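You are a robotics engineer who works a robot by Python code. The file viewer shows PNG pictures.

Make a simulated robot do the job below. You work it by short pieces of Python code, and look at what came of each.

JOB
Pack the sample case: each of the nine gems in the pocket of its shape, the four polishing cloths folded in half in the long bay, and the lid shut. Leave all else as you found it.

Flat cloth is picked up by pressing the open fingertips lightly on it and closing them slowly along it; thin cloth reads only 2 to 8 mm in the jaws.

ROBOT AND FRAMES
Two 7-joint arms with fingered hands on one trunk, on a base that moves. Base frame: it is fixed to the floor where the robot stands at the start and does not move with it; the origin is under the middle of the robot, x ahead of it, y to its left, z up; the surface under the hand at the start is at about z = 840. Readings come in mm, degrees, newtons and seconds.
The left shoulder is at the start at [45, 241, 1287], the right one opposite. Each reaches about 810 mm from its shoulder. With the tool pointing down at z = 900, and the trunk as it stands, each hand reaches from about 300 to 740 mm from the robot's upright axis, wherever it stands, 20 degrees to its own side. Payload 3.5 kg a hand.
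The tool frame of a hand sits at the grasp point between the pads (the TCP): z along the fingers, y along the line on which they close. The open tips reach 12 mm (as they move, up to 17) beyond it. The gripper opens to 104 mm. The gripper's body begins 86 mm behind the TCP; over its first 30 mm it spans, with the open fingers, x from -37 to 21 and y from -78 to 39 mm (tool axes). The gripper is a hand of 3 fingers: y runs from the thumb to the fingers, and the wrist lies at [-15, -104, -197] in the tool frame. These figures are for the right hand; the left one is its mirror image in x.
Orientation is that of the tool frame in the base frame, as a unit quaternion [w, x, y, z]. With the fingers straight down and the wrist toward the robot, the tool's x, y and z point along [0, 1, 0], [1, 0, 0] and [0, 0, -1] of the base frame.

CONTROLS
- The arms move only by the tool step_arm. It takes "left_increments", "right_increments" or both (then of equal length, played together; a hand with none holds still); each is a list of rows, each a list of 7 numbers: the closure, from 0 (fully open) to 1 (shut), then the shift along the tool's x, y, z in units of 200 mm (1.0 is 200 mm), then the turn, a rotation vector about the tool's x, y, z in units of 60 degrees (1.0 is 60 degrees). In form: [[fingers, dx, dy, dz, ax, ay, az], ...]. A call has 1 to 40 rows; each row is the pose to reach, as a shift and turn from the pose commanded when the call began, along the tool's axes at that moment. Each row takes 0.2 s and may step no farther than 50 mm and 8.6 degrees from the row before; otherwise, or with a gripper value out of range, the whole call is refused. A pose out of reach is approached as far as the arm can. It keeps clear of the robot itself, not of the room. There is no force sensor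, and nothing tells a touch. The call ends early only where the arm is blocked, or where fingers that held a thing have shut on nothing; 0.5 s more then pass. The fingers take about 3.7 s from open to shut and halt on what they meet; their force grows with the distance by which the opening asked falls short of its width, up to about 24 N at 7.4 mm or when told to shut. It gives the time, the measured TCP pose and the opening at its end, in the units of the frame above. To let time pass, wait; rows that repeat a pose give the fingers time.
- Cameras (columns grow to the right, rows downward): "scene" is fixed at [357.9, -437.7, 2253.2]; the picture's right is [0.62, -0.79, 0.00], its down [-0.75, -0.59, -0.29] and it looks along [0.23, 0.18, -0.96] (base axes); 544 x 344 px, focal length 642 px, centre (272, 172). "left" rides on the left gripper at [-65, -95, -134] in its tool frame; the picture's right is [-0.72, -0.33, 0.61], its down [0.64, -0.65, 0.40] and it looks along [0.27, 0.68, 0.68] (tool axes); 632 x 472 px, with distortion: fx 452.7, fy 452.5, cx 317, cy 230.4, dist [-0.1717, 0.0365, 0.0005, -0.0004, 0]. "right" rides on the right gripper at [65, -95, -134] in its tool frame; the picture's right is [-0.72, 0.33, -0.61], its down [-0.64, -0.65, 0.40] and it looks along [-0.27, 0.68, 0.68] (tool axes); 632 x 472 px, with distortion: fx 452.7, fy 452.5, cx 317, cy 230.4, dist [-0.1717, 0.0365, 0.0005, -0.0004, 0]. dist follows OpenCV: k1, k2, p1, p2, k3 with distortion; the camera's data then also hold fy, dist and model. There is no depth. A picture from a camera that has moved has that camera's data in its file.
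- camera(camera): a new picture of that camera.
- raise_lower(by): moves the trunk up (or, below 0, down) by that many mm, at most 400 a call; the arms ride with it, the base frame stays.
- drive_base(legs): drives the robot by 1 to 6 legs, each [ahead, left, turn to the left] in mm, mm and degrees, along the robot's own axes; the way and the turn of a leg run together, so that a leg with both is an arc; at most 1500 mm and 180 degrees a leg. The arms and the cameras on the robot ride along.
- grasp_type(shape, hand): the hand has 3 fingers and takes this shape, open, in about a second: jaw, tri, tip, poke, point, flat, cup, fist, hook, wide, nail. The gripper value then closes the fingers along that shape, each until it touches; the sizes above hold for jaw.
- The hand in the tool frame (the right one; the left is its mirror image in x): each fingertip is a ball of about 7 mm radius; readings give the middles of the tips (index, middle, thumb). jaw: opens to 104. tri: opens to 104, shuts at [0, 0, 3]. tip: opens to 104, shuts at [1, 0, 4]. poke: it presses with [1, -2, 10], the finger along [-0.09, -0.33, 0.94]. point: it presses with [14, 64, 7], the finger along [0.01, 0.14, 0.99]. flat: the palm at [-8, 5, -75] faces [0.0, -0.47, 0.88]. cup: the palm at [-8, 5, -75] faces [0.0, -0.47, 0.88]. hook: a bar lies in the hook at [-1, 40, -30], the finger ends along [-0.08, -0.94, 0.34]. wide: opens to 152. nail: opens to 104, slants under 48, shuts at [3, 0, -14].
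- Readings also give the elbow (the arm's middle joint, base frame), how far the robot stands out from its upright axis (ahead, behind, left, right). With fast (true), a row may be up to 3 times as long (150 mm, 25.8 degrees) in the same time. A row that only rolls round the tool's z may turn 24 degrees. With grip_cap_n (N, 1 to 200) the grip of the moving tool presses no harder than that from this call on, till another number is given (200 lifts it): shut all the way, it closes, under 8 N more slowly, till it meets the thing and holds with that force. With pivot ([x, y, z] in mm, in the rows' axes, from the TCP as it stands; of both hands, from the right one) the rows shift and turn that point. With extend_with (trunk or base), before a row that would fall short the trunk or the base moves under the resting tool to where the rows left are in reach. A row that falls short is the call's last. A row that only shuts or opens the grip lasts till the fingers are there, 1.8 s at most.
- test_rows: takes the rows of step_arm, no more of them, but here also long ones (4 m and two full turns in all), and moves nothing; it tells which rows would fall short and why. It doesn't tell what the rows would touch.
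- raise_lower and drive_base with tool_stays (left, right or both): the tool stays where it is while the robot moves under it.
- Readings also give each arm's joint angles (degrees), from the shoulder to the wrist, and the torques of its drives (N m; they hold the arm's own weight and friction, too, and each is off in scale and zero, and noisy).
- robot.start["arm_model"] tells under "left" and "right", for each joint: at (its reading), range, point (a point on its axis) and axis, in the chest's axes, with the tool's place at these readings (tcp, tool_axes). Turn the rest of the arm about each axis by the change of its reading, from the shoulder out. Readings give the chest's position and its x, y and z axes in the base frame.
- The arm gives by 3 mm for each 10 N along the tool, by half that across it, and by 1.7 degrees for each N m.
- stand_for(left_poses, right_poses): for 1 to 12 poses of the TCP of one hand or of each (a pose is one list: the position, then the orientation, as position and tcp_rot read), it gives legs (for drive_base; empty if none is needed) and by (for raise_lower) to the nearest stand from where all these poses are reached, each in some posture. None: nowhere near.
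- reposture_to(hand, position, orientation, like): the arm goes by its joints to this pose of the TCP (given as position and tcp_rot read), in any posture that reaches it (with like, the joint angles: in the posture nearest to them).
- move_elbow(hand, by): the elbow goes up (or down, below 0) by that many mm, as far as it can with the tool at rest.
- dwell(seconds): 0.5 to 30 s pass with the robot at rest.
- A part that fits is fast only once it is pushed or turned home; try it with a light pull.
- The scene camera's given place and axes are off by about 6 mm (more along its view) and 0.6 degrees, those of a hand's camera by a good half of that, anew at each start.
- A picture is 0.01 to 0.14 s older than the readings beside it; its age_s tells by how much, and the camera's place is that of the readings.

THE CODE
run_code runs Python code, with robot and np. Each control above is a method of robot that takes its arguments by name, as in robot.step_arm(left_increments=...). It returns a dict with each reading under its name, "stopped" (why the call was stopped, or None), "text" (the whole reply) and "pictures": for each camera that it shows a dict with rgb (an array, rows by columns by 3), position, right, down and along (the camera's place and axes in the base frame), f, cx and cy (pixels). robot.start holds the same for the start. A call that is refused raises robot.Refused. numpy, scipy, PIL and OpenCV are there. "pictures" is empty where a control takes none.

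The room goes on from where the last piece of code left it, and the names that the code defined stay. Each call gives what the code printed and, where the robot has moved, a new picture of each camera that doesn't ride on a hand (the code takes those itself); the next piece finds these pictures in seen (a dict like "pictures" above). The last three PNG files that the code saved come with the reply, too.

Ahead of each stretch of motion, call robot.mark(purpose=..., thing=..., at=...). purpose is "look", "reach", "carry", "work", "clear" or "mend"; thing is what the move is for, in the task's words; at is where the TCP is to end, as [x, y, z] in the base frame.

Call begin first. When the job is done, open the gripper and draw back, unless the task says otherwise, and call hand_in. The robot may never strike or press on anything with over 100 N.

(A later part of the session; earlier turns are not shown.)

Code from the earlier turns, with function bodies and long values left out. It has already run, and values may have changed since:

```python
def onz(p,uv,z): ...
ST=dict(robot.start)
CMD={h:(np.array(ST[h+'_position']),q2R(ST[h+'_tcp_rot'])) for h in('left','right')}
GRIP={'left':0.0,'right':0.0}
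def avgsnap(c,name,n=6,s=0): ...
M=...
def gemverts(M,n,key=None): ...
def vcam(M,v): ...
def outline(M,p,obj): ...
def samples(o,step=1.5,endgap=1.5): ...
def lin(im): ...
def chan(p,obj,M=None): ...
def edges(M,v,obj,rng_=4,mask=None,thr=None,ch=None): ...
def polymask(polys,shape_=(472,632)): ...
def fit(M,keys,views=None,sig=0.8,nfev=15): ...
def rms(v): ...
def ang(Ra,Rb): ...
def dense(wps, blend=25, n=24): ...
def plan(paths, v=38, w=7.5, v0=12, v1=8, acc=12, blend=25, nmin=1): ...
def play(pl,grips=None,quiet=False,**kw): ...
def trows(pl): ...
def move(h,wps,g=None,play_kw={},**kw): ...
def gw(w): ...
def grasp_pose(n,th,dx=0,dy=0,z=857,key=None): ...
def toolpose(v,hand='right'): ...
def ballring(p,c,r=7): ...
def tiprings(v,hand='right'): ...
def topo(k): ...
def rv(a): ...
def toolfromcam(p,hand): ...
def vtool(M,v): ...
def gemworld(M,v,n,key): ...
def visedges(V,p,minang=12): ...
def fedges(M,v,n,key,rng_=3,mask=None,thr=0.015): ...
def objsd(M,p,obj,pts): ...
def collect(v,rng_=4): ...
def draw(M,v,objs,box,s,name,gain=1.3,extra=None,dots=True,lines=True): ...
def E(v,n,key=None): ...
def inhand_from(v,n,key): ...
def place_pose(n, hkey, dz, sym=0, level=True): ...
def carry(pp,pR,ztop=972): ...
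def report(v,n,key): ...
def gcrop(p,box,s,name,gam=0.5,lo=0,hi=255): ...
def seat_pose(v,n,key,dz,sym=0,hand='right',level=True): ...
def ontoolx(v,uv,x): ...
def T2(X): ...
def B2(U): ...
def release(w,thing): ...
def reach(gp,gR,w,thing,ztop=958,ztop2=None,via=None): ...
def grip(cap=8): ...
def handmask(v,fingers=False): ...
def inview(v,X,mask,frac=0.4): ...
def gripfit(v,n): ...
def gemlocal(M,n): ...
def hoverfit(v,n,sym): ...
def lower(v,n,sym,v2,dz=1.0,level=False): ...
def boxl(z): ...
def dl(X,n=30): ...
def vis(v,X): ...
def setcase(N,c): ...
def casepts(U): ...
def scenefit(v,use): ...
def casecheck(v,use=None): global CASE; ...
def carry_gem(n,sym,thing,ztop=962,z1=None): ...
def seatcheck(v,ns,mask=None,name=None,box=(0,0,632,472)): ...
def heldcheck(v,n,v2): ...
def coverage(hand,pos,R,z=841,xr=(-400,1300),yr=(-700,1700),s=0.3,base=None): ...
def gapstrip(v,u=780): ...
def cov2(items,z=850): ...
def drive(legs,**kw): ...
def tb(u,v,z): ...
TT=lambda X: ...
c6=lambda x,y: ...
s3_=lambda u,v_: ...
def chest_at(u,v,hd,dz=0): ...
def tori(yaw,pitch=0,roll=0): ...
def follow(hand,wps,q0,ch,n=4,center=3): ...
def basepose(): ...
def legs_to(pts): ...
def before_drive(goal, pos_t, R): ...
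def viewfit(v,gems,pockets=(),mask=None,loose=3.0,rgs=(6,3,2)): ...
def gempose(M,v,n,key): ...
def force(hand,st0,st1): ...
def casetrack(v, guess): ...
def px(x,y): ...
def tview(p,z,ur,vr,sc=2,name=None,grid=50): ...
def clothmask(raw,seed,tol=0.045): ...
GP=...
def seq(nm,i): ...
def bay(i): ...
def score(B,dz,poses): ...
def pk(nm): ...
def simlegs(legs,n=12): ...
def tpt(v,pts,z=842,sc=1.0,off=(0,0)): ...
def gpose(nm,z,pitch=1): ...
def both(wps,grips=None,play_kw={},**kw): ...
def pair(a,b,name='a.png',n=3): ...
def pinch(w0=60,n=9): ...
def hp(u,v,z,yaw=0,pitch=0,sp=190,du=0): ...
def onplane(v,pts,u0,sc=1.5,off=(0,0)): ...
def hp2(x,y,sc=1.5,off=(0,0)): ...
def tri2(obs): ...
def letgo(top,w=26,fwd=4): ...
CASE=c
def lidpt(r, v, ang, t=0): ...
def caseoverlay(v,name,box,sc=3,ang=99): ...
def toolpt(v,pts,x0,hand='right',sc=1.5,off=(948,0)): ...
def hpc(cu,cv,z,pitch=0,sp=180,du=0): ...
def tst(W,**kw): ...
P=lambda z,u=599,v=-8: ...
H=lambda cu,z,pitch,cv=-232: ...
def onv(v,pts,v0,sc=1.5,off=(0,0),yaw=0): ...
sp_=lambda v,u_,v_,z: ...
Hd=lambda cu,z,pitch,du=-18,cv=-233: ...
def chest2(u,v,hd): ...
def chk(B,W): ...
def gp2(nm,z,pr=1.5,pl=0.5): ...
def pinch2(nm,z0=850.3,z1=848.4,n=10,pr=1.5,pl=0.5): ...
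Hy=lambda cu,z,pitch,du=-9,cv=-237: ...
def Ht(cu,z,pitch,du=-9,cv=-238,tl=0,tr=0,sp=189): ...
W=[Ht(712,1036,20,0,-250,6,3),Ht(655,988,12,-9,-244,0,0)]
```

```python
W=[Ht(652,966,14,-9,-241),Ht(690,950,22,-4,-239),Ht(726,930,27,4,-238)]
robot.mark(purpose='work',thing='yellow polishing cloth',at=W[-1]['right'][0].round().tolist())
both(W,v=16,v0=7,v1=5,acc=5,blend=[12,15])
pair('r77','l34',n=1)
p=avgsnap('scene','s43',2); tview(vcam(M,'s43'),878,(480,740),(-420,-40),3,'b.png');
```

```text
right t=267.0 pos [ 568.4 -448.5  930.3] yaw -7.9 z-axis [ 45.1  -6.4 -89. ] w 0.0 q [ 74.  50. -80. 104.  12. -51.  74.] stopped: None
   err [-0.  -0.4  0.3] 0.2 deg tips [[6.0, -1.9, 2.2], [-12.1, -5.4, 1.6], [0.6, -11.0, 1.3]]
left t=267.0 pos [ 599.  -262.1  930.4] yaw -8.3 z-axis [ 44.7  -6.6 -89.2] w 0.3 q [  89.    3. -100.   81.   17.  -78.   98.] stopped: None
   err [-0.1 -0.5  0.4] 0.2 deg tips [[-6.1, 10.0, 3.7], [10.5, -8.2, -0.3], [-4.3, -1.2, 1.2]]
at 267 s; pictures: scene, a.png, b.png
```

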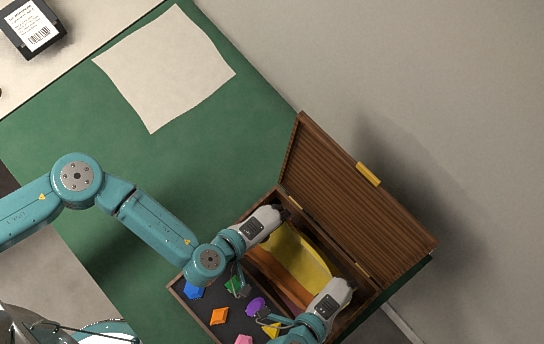

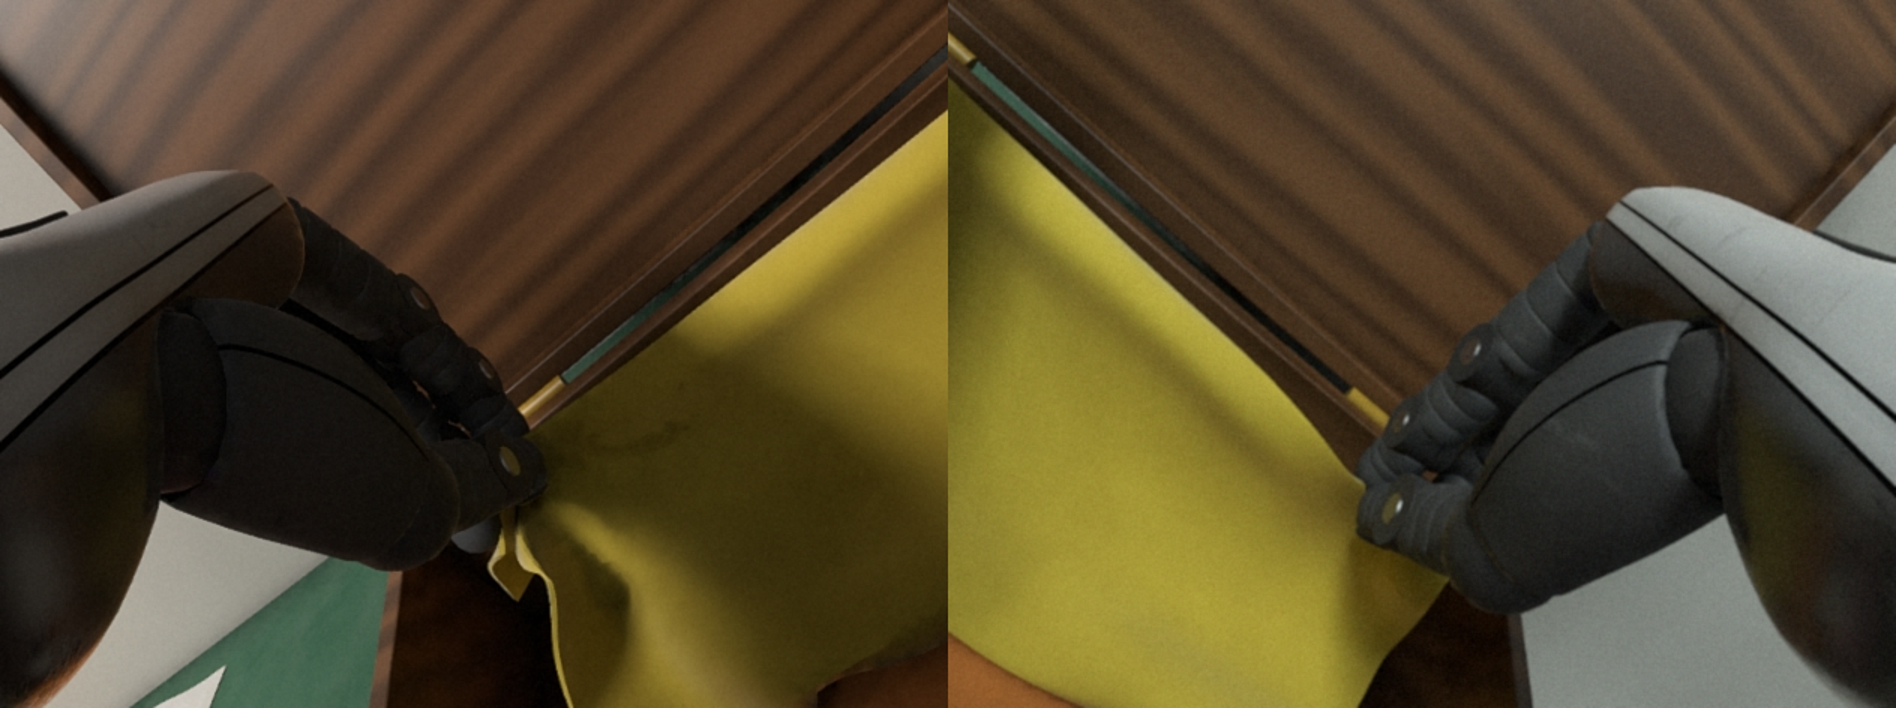

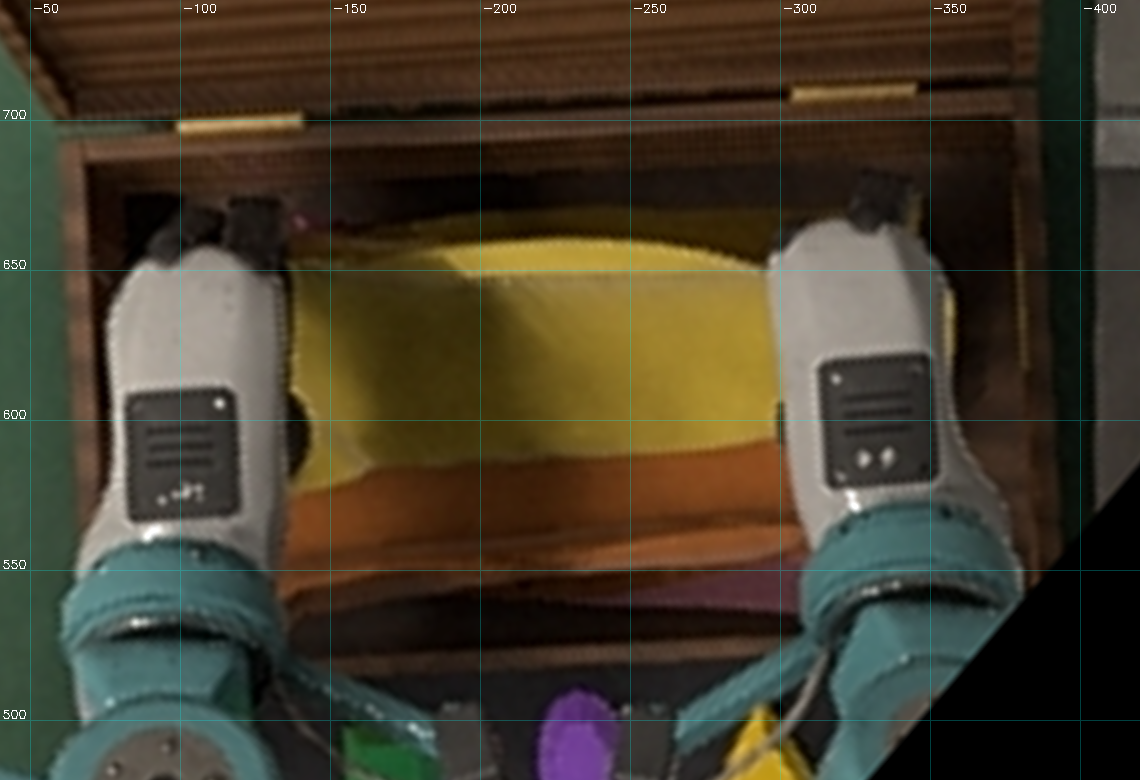

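```python
W=[Ht(725,916,27,4,-238),Ht(702,905,26,0,-238),Ht(686,895,25,-4,-238)]
robot.mark(purpose='work',thing='yellow polishing cloth',at=W[-1]['right'][0].round().tolist())
both(W,v=10,v0=6,v1=4,acc=4,blend=[5,8])
pair('r78','l35',n=1)
p=avgsnap('scene','s44',2); tview(vcam(M,'s44'),880,(480,740),(-420,-40),3,'b.png');
```

```text
right t=269.3 pos [ 532.8 -442.6  895.2] yaw -7.9 z-axis [ 42.3  -5.8 -90.4] w 0.0 q [ 68.  53. -80. 109.   7. -53.  78.] stopped: None
   err [0.  0.4 0.2] 0.4 deg tips [[6.0, -1.9, 2.2], [-12.1, -5.4, 1.6], [0.6, -11.0, 1.3]]
left t=269.3 pos [ 555.1 -256.   895. ] yaw -8.3 z-axis [ 41.4  -6.  -90.8] w 0.3 q [  85.    4. -102.   88.   15.  -84.  102.] stopped: None
   err [-0.4 -0.6  0. ] 0.3 deg tips [[-6.1, 10.0, 3.7], [10.5, -8.2, -0.3], [-4.3, -1.2, 1.2]]
at 269 s; pictures: scene, a.png, b.png
```

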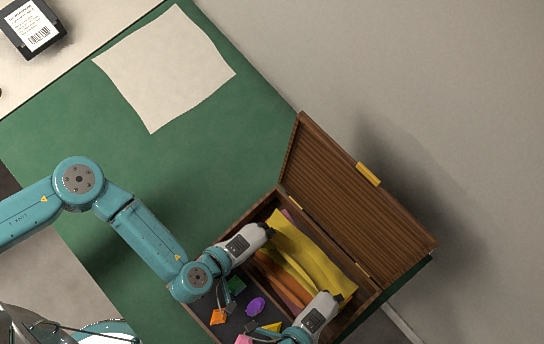

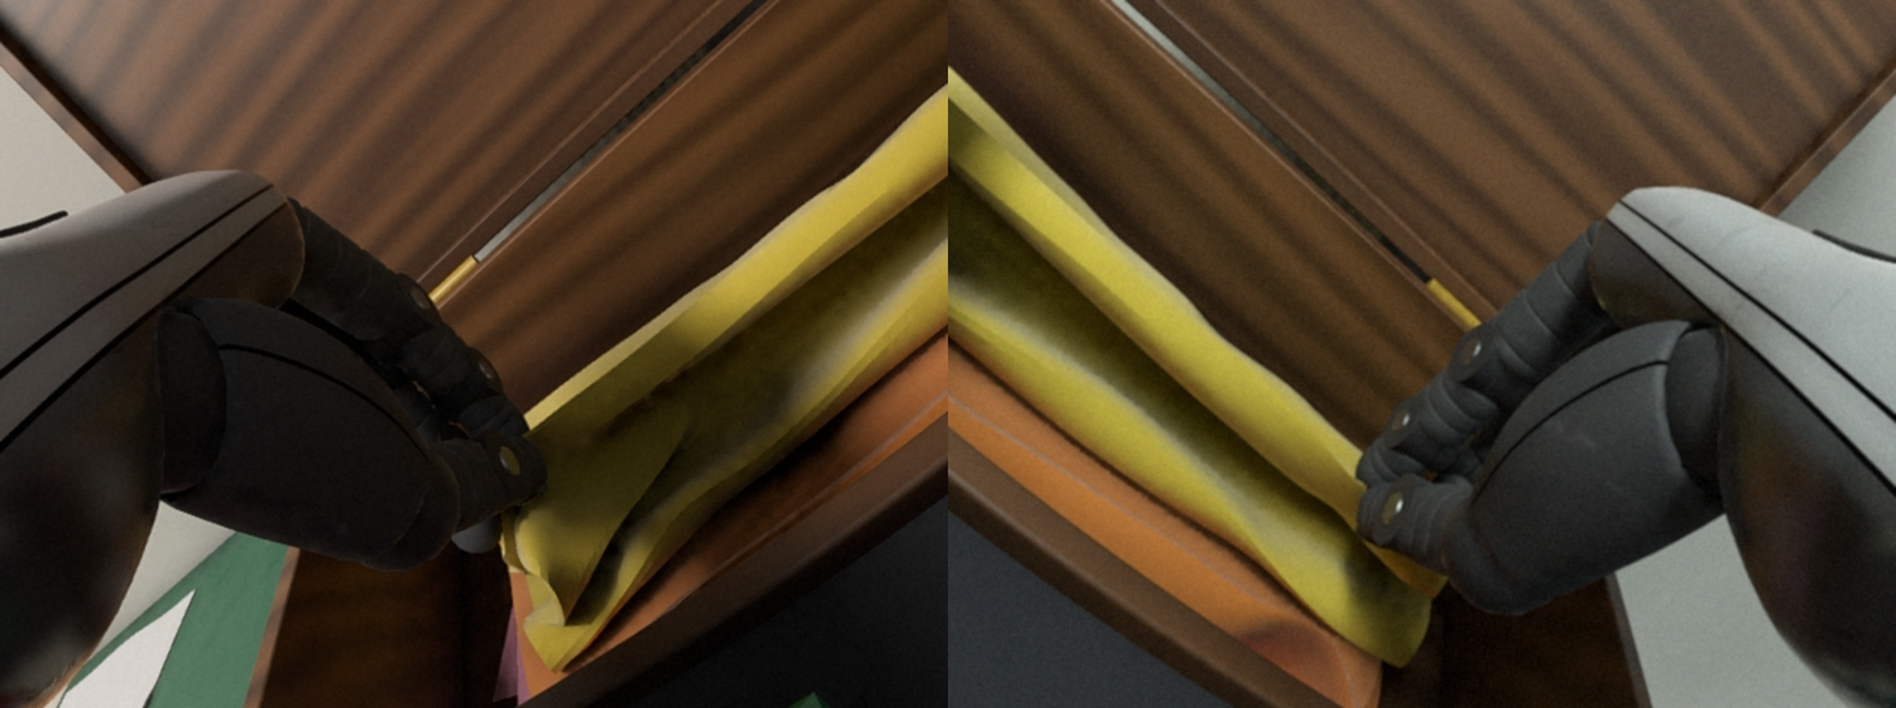

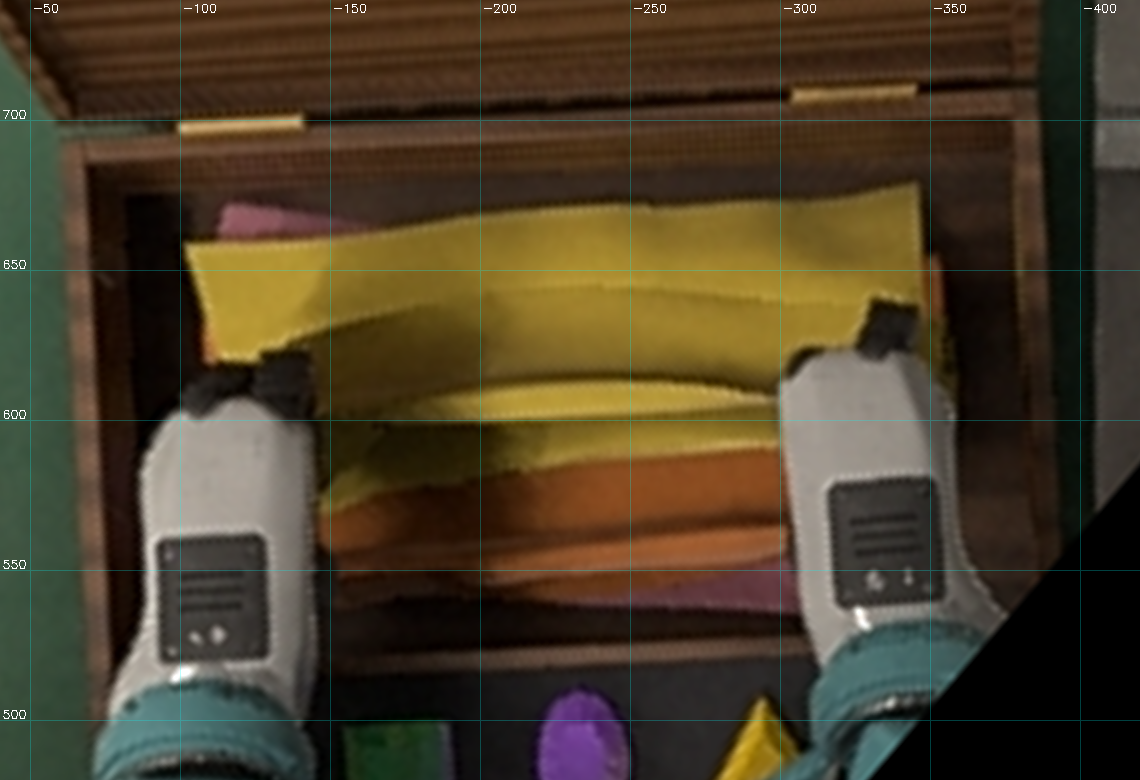

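```python
W=[Ht(700,990,20,-6,-238),Ht(660,1135,14,-9,-225),hp(490,-40,1135,1,10,188,-9),hp(478,76,1060,0,8,188,-9),hp(480,78,1034,0,8,188,-9),hp(520,78,1008,0,8,188,-9),hp(628,78,895,0,10,188,-9),hp(642,78,868,0,10,188,-9)]
robot.mark(purpose='mend',thing='yellow polishing cloth',at=W[-1]['right'][0].round().tolist())
print(tst(W,v=24,v0=6,v1=6,acc=5,blend=[30,50,50,14,8,20,12]))
W[3]=hp(478,76,1125,0,8,188,-9)
both(W[:5],v=24,v0=6,v1=4,acc=4,blend=[30,50,50,35],play_kw=dict(quiet=True))
both(W[5:],v=20,v0=8,v1=6,acc=5,blend=[20,12])
pair('r79','l36',n=1)
p=avgsnap('scene','s45',2); tview(vcam(M,'s45'),843,(380,740),(-420,260),2,'b.png');
```

```text
(38, 'every row is in reach\nleft fingertips at the last pose, as now bent (base frame): [[668.0, 31.0, 867.0], [653.0, 50.0, 867.0], [657.0, 34.0, 867.0]]\nright fingertips at the last pose, as now bent (base frame): [[629.0, -141.0, 866.0], [623.0, -158.0, 865.0], [619.0, -144.0, 865.0]]')
right t=279.8 pos [ 629.5 -147.   867.4] yaw -11.7 z-axis [ 17.1  -3.3 -98.5] w 0.0 q [ 83.  -9. -93.  53.  31. -64.  78.] stopped: None
   err [-0.2  0.1 -0.6] 0.2 deg tips [[5.7, -0.3, 3.3], [-11.9, -4.4, 2.7], [1.5, -9.6, 2.4]]
left t=279.8 pos [658.6  38.2 868.1] yaw -12.0 z-axis [ 17.   -4.2 -98.5] w 0.3 q [ 74.  50. -80.  92.  34. -51.  60.] stopped: None
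   err [-0.6 -0.6  0.1] 0.4 deg tips [[-6.1, 10.0, 3.7], [10.5, -8.2, -0.3], [-4.3, -1.2, 1.2]]
at 280 s; pictures: scene, a.png, b.png
```

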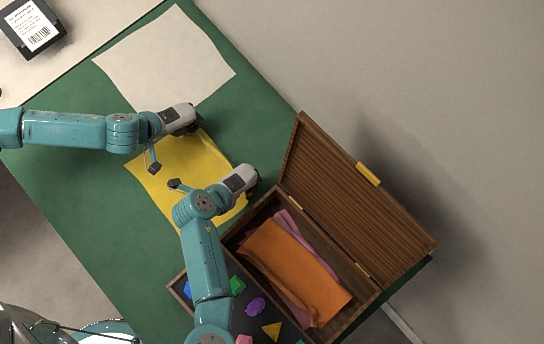

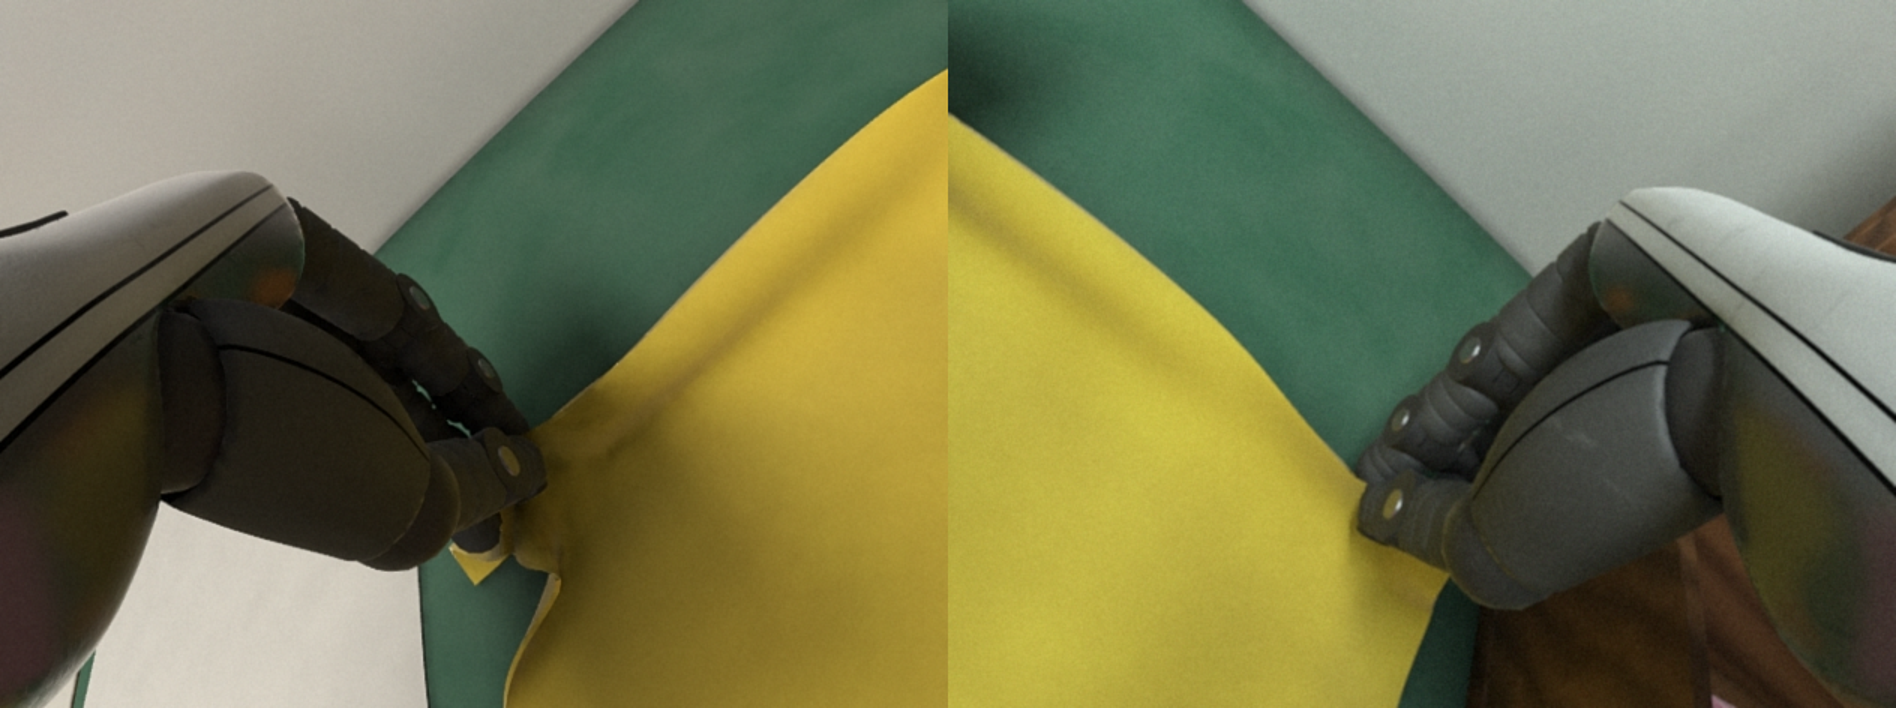

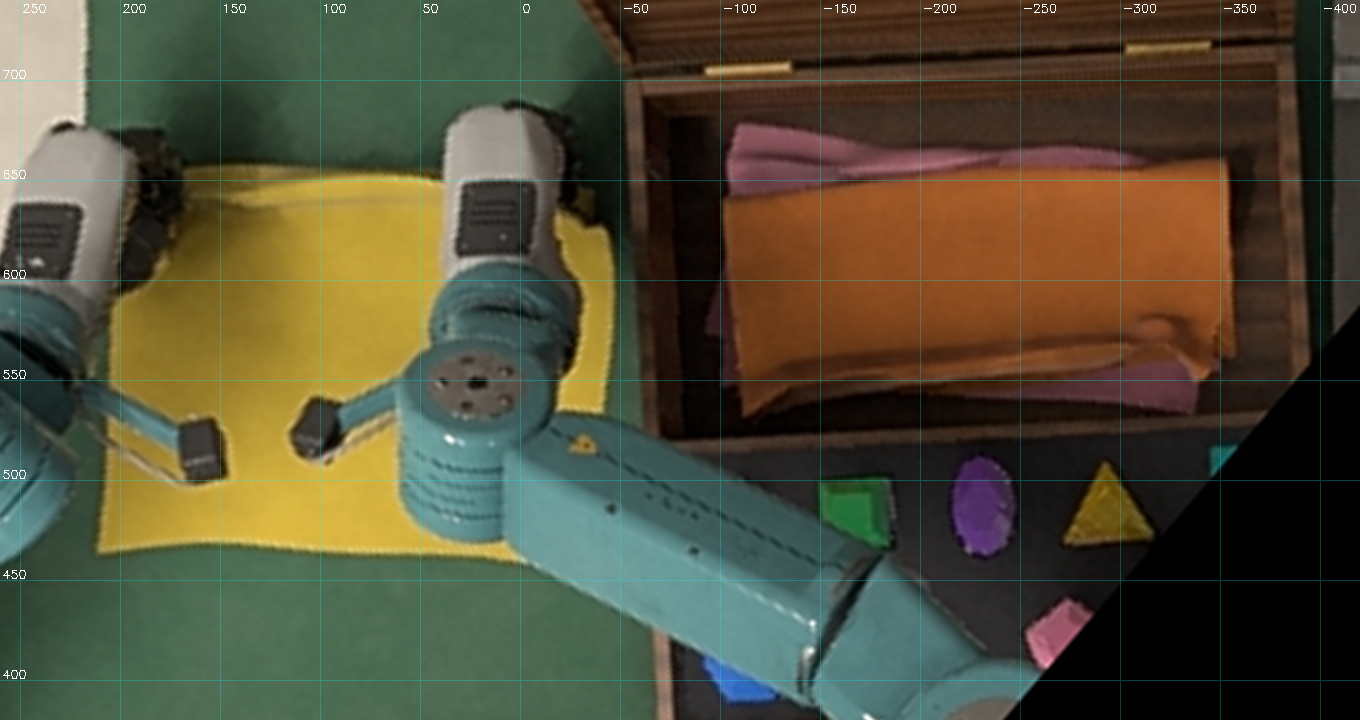

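```python
robot.mark(purpose='mend',thing='yellow polishing cloth',at=tb(494,-8,875).round().tolist())
a={hd:(CMD[hd][0]+[0,0,6],CMD[hd][1]) for hd in('right','left')}
play({hd:[a[hd]]*3 for hd in a},{'right':gw(44),'left':gw(44)},quiet=True); print(ST['right_gripper_width'],ST['left_gripper_width'])
GP['yellow']=((493,-8),(501,178))
both([hp(632,80,912,0,8,188,-4),hp(520,85,905,-2,2,186,0),gp2('yellow',872)],v=30,v0=8,v1=8,acc=8,blend=[22,18])
pair('r80','l37',n=1)
p=avgsnap('scene','s46',2); tview(vcam(M,'s46'),843,(380,740),(-100,260),3,'b.png');
```

```text
43.5 43.5
right t=283.2 pos [ 480.5 -108.   871.9] yaw -14.1 z-axis [   2.9   -0.8 -100. ] w 43.8 q [ 81.  -3. -93.  89.  34. -91.  95.] stopped: None
   err [-0.6  0.1 -0.1] 0.3 deg tips [[5.9, 29.5, 4.6], [-11.1, 30.1, 4.2], [0.2, -30.3, 3.4]]
left t=283.2 pos [525.8  72.3 872. ] yaw -14.5 z-axis [   0.4   -0.5 -100. ] w 43.8 q [ 72.  66. -82. 120.  40. -61.  63.] stopped: None
   err [-0.9 -0.1  0. ] 0.5 deg tips [[-6.4, 29.0, 3.3], [11.5, 29.1, 4.0], [1.5, -29.7, 3.2]]
at 283 s; pictures: scene, a.png, b.png
```

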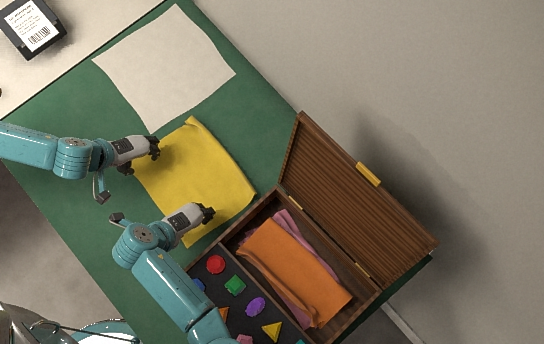

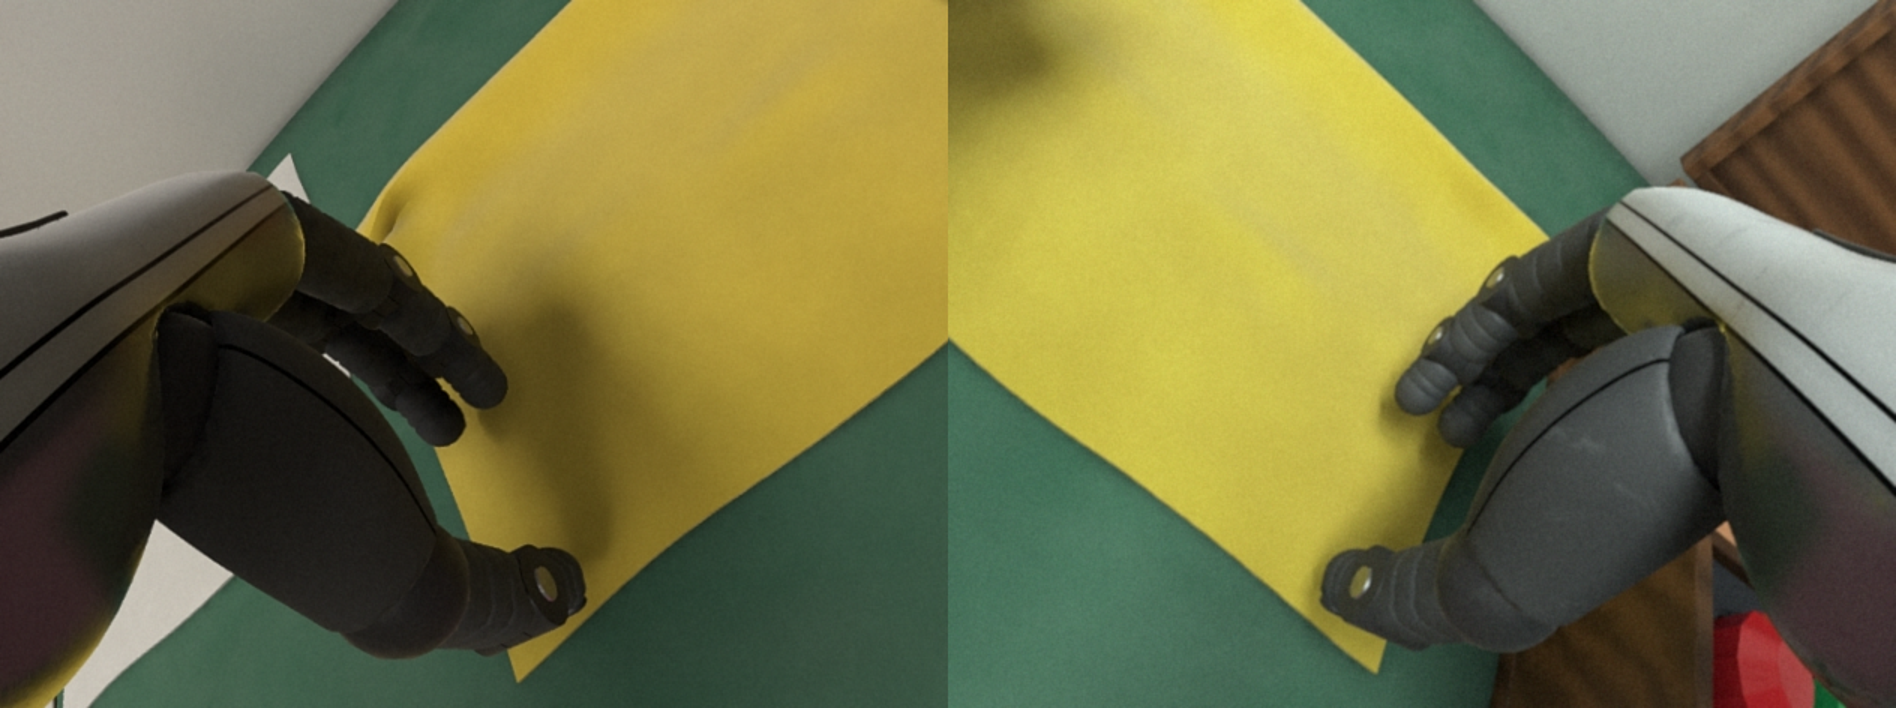

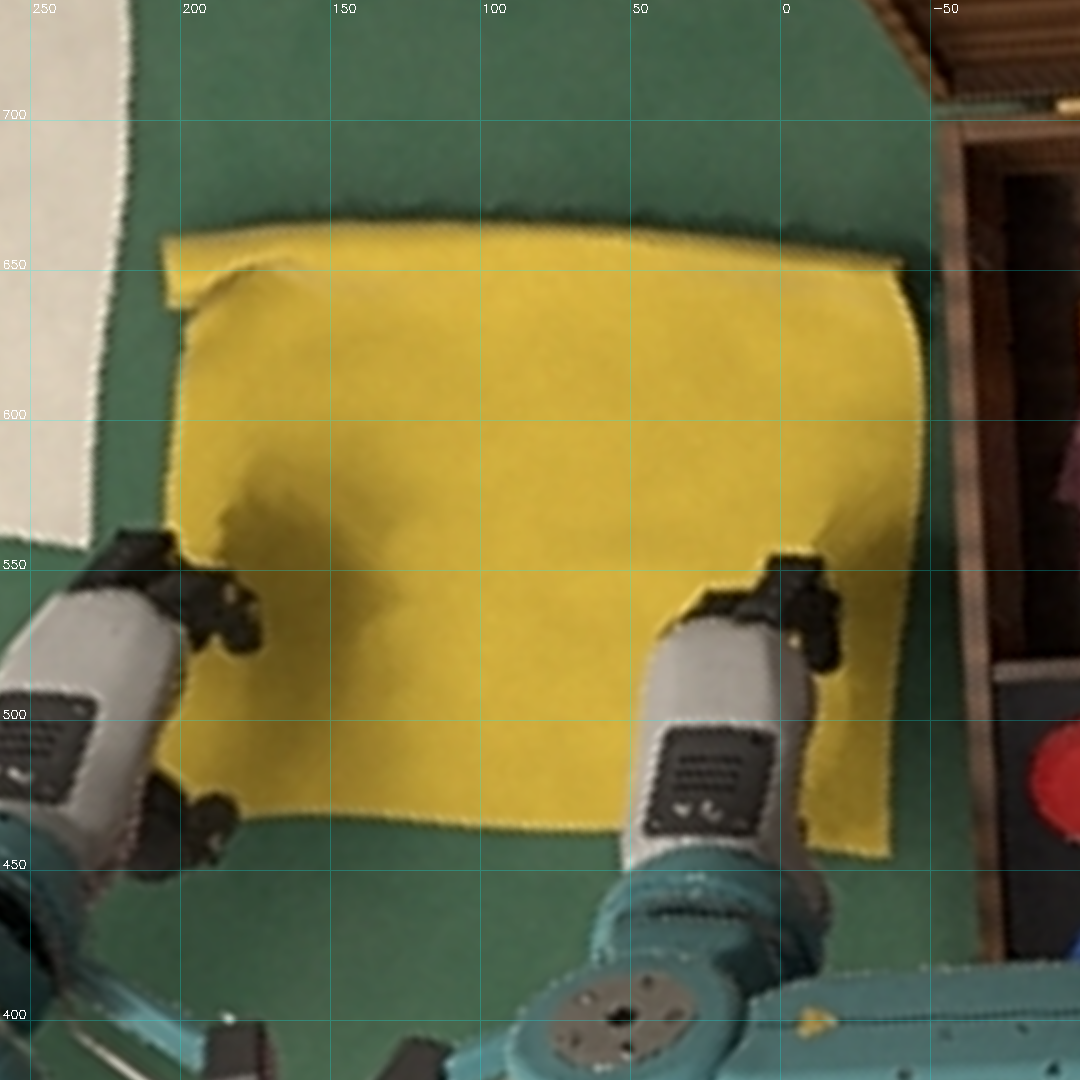

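```python
eR=tpt('r80',[(1378,674),(1280,592),(1190,520)],842,1.5,(948,0)); eL=tpt('l37',[(517,682),(590,615),(680,540)],842,1.5); print(eR.tolist(),eL.tolist())
uR=np.interp(-7,eR[:,1],eR[:,0]); uL=np.interp(178,eL[::-1,1],eL[::-1,0]); print(uR,uL)
uR=(uR+457.5)/2; uL=(uL+467)/2
GP['yellow']=((uR+36.5,-6),(uL+36.5,179)); print(GP['yellow'])
robot.mark(purpose='reach',thing='yellow polishing cloth',at=gp2('yellow',850.3)['right'][0].round().tolist())
G=[gp2('yellow',z) for z in(864,856,852,850.3,850.3)]
play({hd:[g[hd] for g in G] for hd in('right','left')})
pinch2('yellow')
pair('r81','l38',n=1)
```

```text
[[455.1, -34.4], [460.6, 1.1], [463.7, 30.7]] [[463.9, 212.8], [467.2, 184.4], [468.6, 153.0]]
459.34507042253523 467.4853503184713
((np.float64(494.9225352112676), -6), (np.float64(503.74267515923566), 179))
right t=284.5 pos [ 483.2 -106.   852.9] yaw -14.1 z-axis [   2.7   -0.5 -100. ] w 44.2 q [ 77.  -3. -92.  86.  30. -90.  93.] stopped: None
   err [-0.2  0.5  2.6] 0.4 deg tips [[5.9, 29.5, 4.6], [-11.1, 30.1, 4.2], [0.2, -30.3, 3.4]]
left t=284.5 pos [529.1  72.3 852.6] yaw -14.4 z-axis [   0.5   -0.6 -100. ] w 44.2 q [ 70.  65. -82. 118.  38. -59.  63.] stopped: None
   err [-0.5 -0.6  2.3] 0.3 deg tips [[-6.4, 29.0, 3.3], [11.5, 29.1, 4.0], [1.5, -29.7, 3.2]]
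right [482.5, -106.2, 850.8] 0.0 [[5.4, -5.1, 0.8], [-9.7, -5.9, 0.2], [-0.7, -10.5, 1.8]]
left [528.9, 71.6, 851.9] 1.3 [[-5.1, -4.5, 2.3], [10.0, 4.5, 2.5], [4.4, -6.5, 0.2]]
at 289 s; pictures: scene, a.png
```

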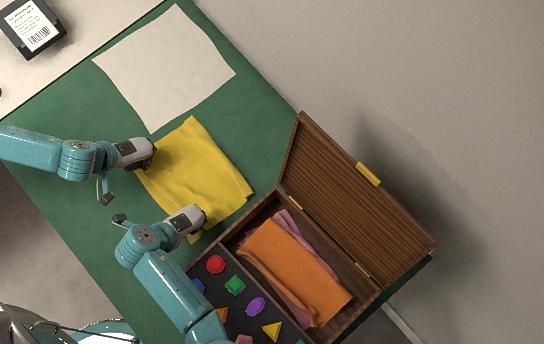

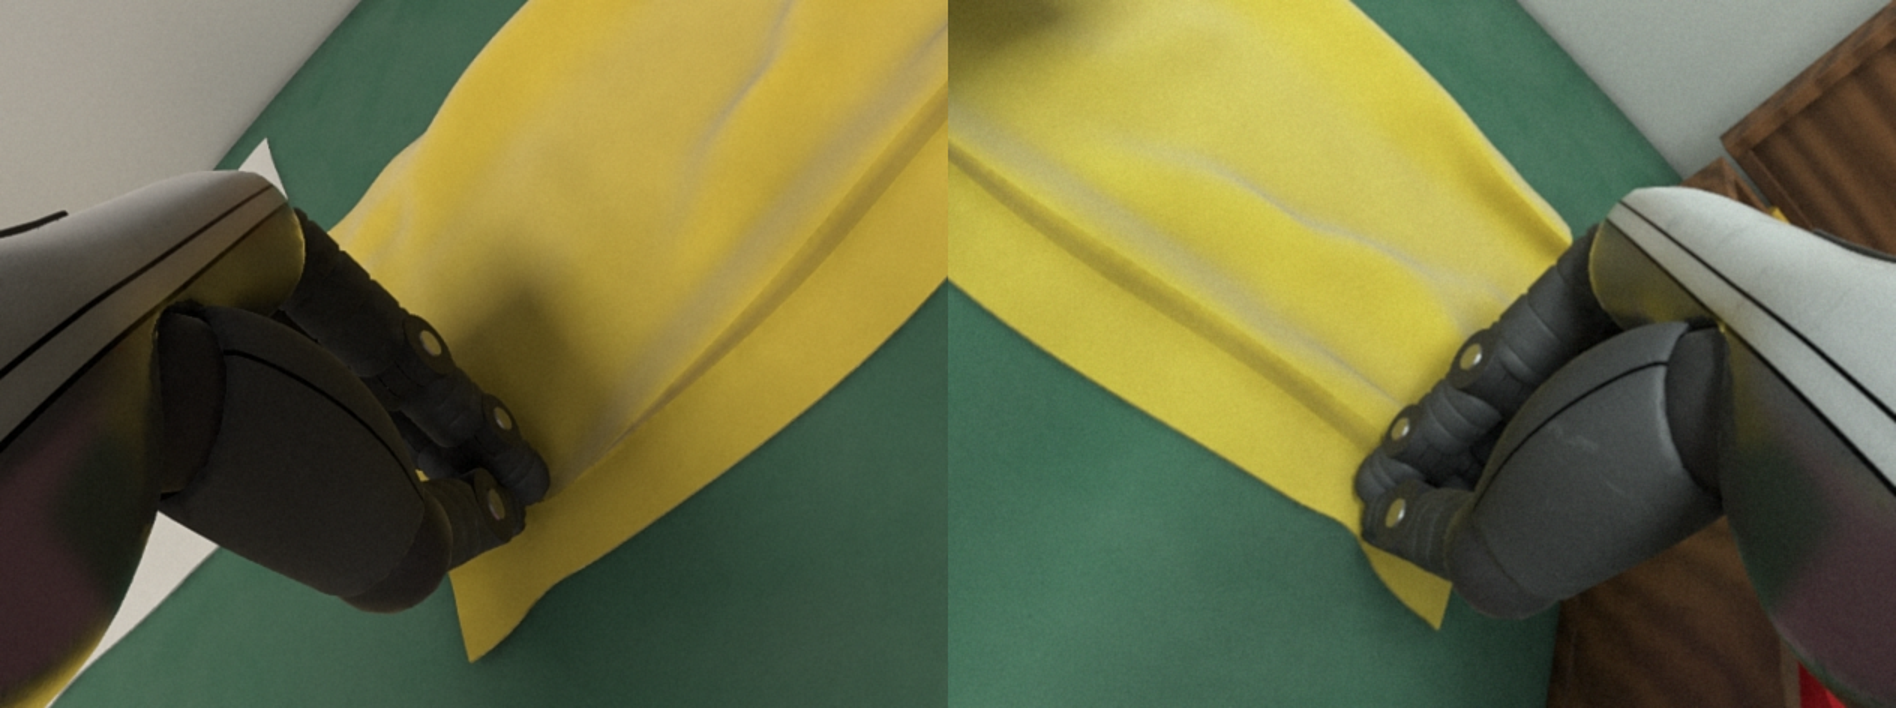

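```python
p=avgsnap('right','r81',5); gcrop(p,(200,220,380,440),5,'a.png',1.0,40,220)
p=avgsnap('left','l38',5); gcrop(p,(280,230,460,450),5,'b.png',0.8,0,190)
p=avgsnap('scene','s47',4); tview(vcam(M,'s47'),845,(420,700),(-100,260),3,'c.png',0);
```

```text
at 289 s; pictures: a.png, b.png, c.png
```

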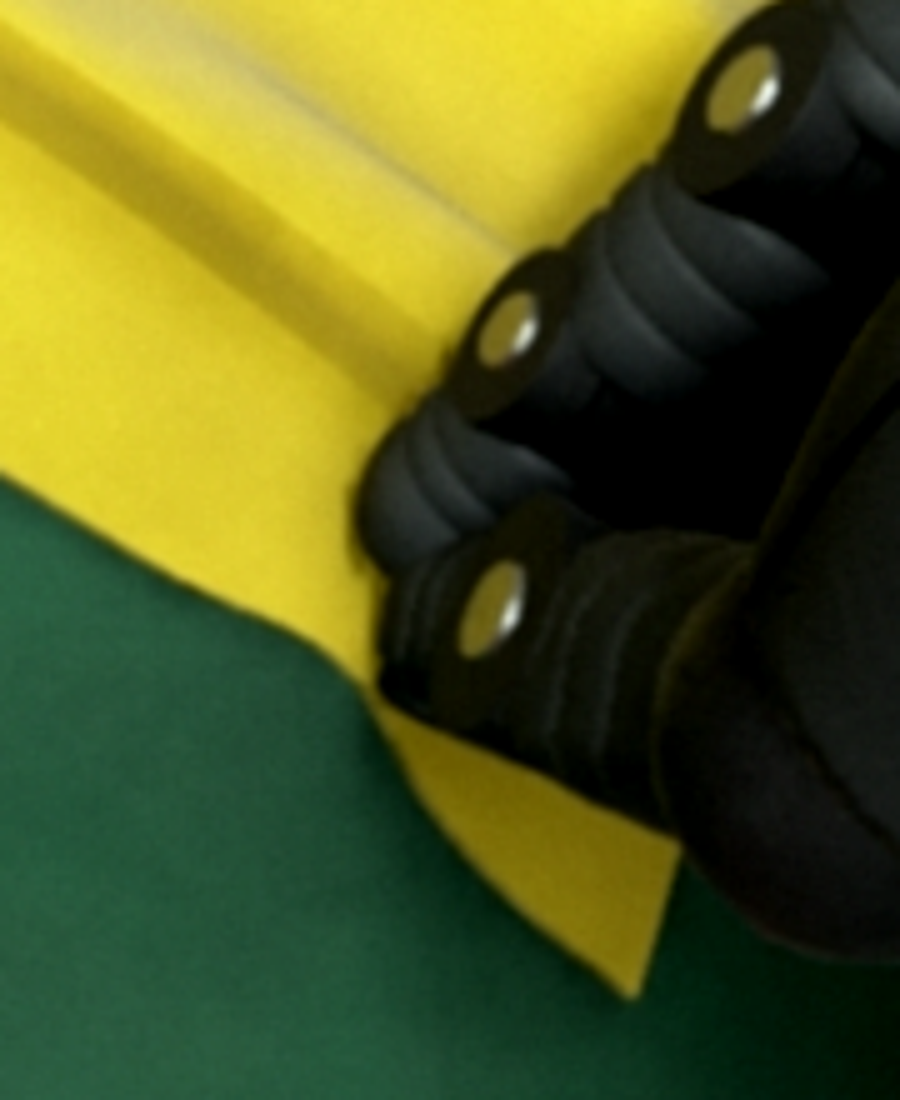

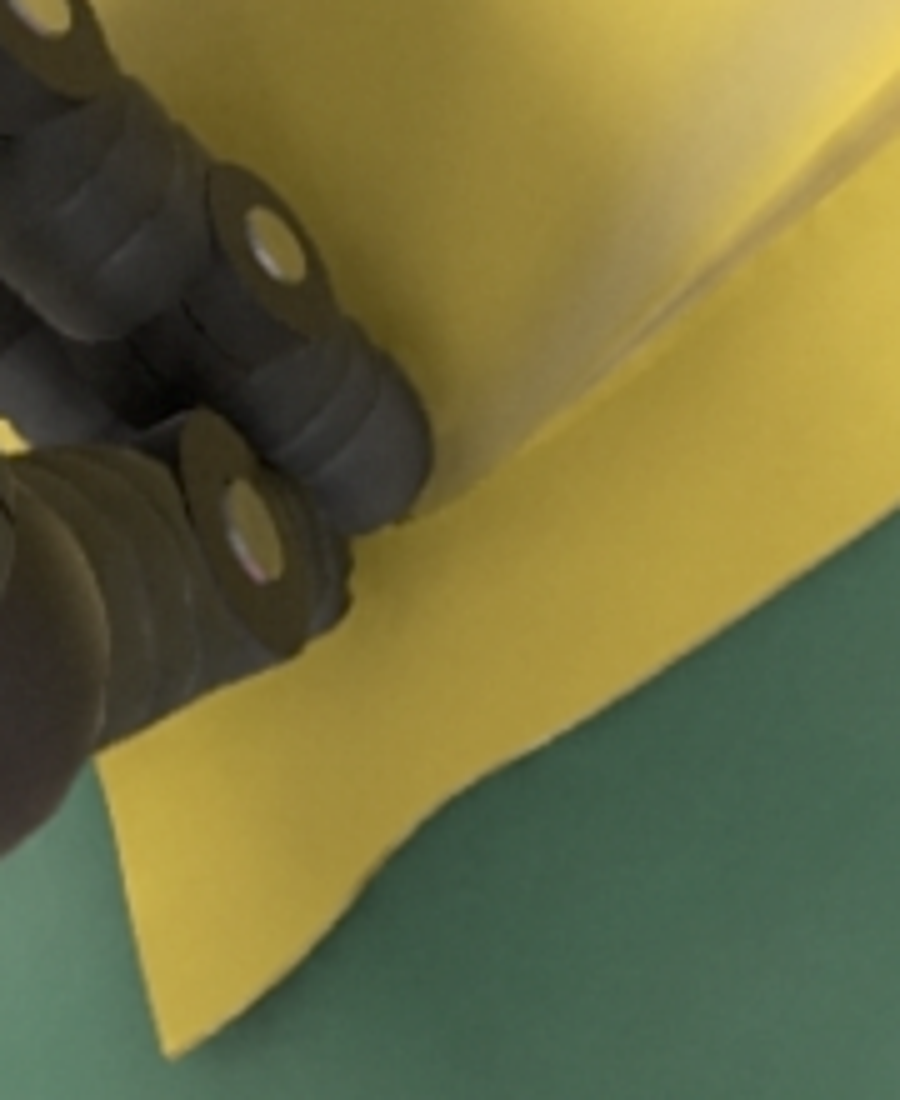

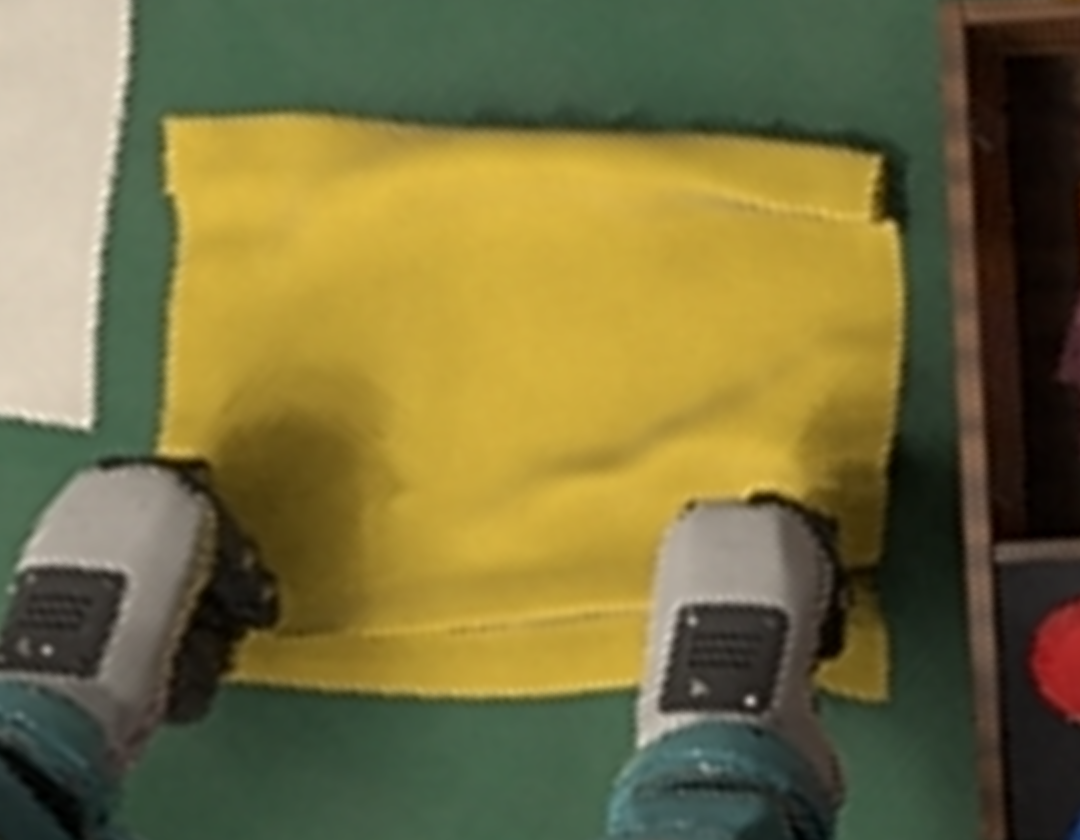

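```python
print('ridge foot',tpt('r81',[(400,395),(200,260)],843,5,(-1000,-1100)).tolist(),'crest',tpt('r81',[(445,340),(240,190)],851,5,(-1000,-1100)).tolist(),'edge',tpt('r81',[(370,700),(300,635),(635,1000)],843,5,(-1000,-1100)).tolist())
R_=tori(-2.5,0.8); P=lambda z,u=508,v=-7:(tb(u,v,z),R_)
robot.mark(purpose='mend',thing='yellow polishing cloth',at=P(850)[0].round().tolist())
play({'right':[(CMD['right'][0]+[0,0,12],CMD['right'][1]),P(868,498),P(870,504),P(870),P(869),P(868)]},{'right':[1.0]+[gw(38)]*5})
for i in range(2): robot.camera(camera='scene')
p=avgsnap('right','r82',2); gcrop(p,(130,150,430,472),3,'a.png',1.0,30,230)
```

```text
ridge foot [[499.3, 6.3], [498.2, 26.0]] crest [[500.2, 8.1], [499.7, 28.1]] edge [[475.2, -1.2], [476.4, 6.0], [466.3, -31.4]]
right t=290.2 pos [ 495.4 -110.5  868.1] yaw -14.2 z-axis [   1.6   -0.5 -100. ] w 36.2 q [ 79.  -3. -90.  84.  32. -90.  90.] stopped: None
   err [-0.6 -0.4  0.1] 0.2 deg tips [[5.6, 26.1, 4.5], [-10.6, 25.9, 4.1], [-0.2, -27.5, 3.1]]
at 290 s; pictures: scene, a.png
```

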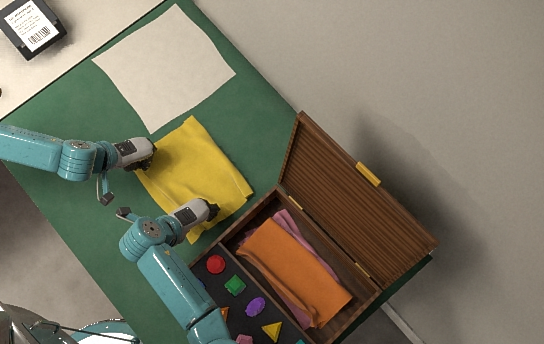

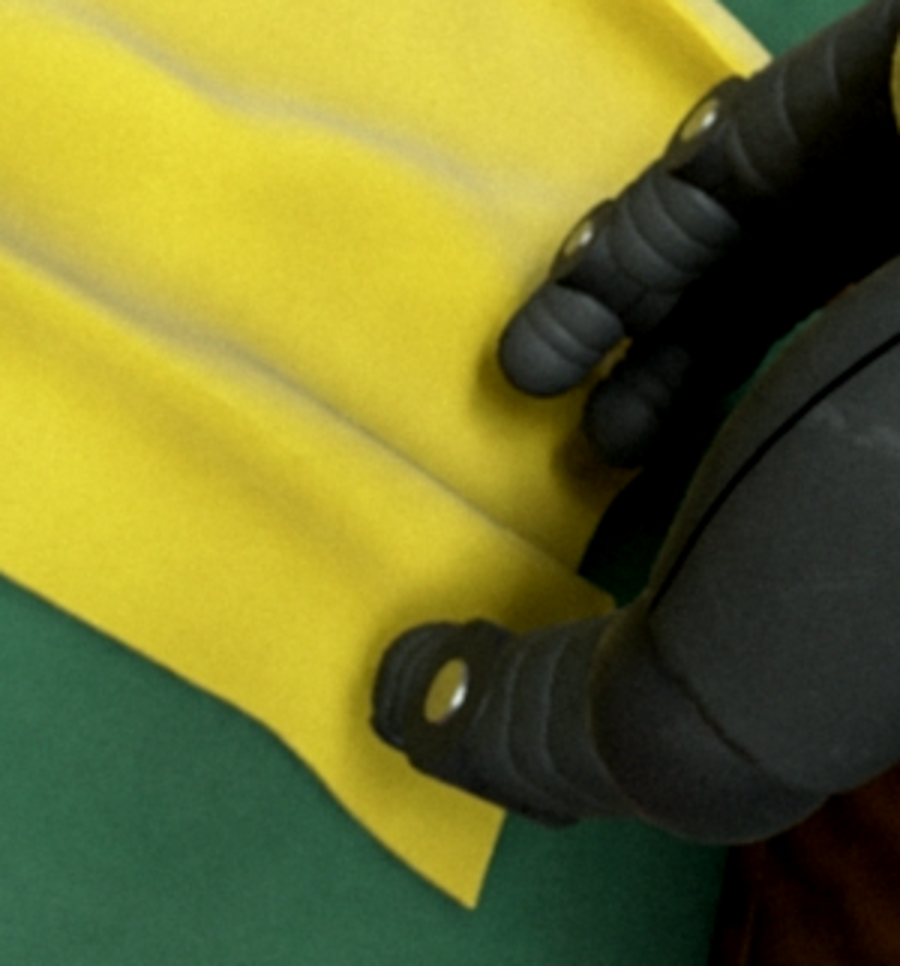

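```python
o=(-390,-450)
print('crest',tpt('r82',[(330,410),(480,510),(610,600)],851,3,o).tolist(),'edge',tpt('r82',[(265,725),(350,815),(473,908)],843,3,o).tolist())
P=lambda z,u=505,v=-7:(tb(u,v,z),R_)
robot.mark(purpose='mend',thing='yellow polishing cloth',at=P(850)[0].round().tolist())
play({'right':[P(861),P(855),P(851.5),P(850),P(850)]})
play({'right':[P(z) for z in np.linspace(850,848.3,9)[1:]]},{'right':1.0}); GRIP['right']=1.0
for i in range(4): robot.camera(camera='scene')
p=avgsnap('right','r83',3); gcrop(p,(200,220,380,440),5,'a.png',0.8,10,230)
```

```text
crest [[512.2, 18.8], [513.5, -7.4], [514.1, -32.6]] edge [[473.8, 5.2], [469.5, -10.4], [467.1, -32.0]]
right t=291.5 pos [ 492.4 -109.6  852.4] yaw -14.2 z-axis [   1.6   -0.5 -100. ] w 36.5 q [ 77.  -3. -91.  84.  30. -89.  91.] stopped: None
   err [-0.6 -0.1  2.4] 0.2 deg tips [[5.6, 26.1, 4.5], [-10.6, 25.9, 4.1], [-0.3, -25.8, 2.9]]
right t=294.7 pos [ 492.1 -108.6  851.9] yaw -14.2 z-axis [   1.5   -0.3 -100. ] w 0.0 q [ 77.  -4. -91.  84.  30. -89.  91.] stopped: None
   err [-0.9  0.9  3.6] 0.1 deg tips [[5.7, -2.1, 2.5], [-10.4, 0.3, 1.7], [0.1, -14.6, 2.0]]
at 295 s; pictures: scene, a.png
```

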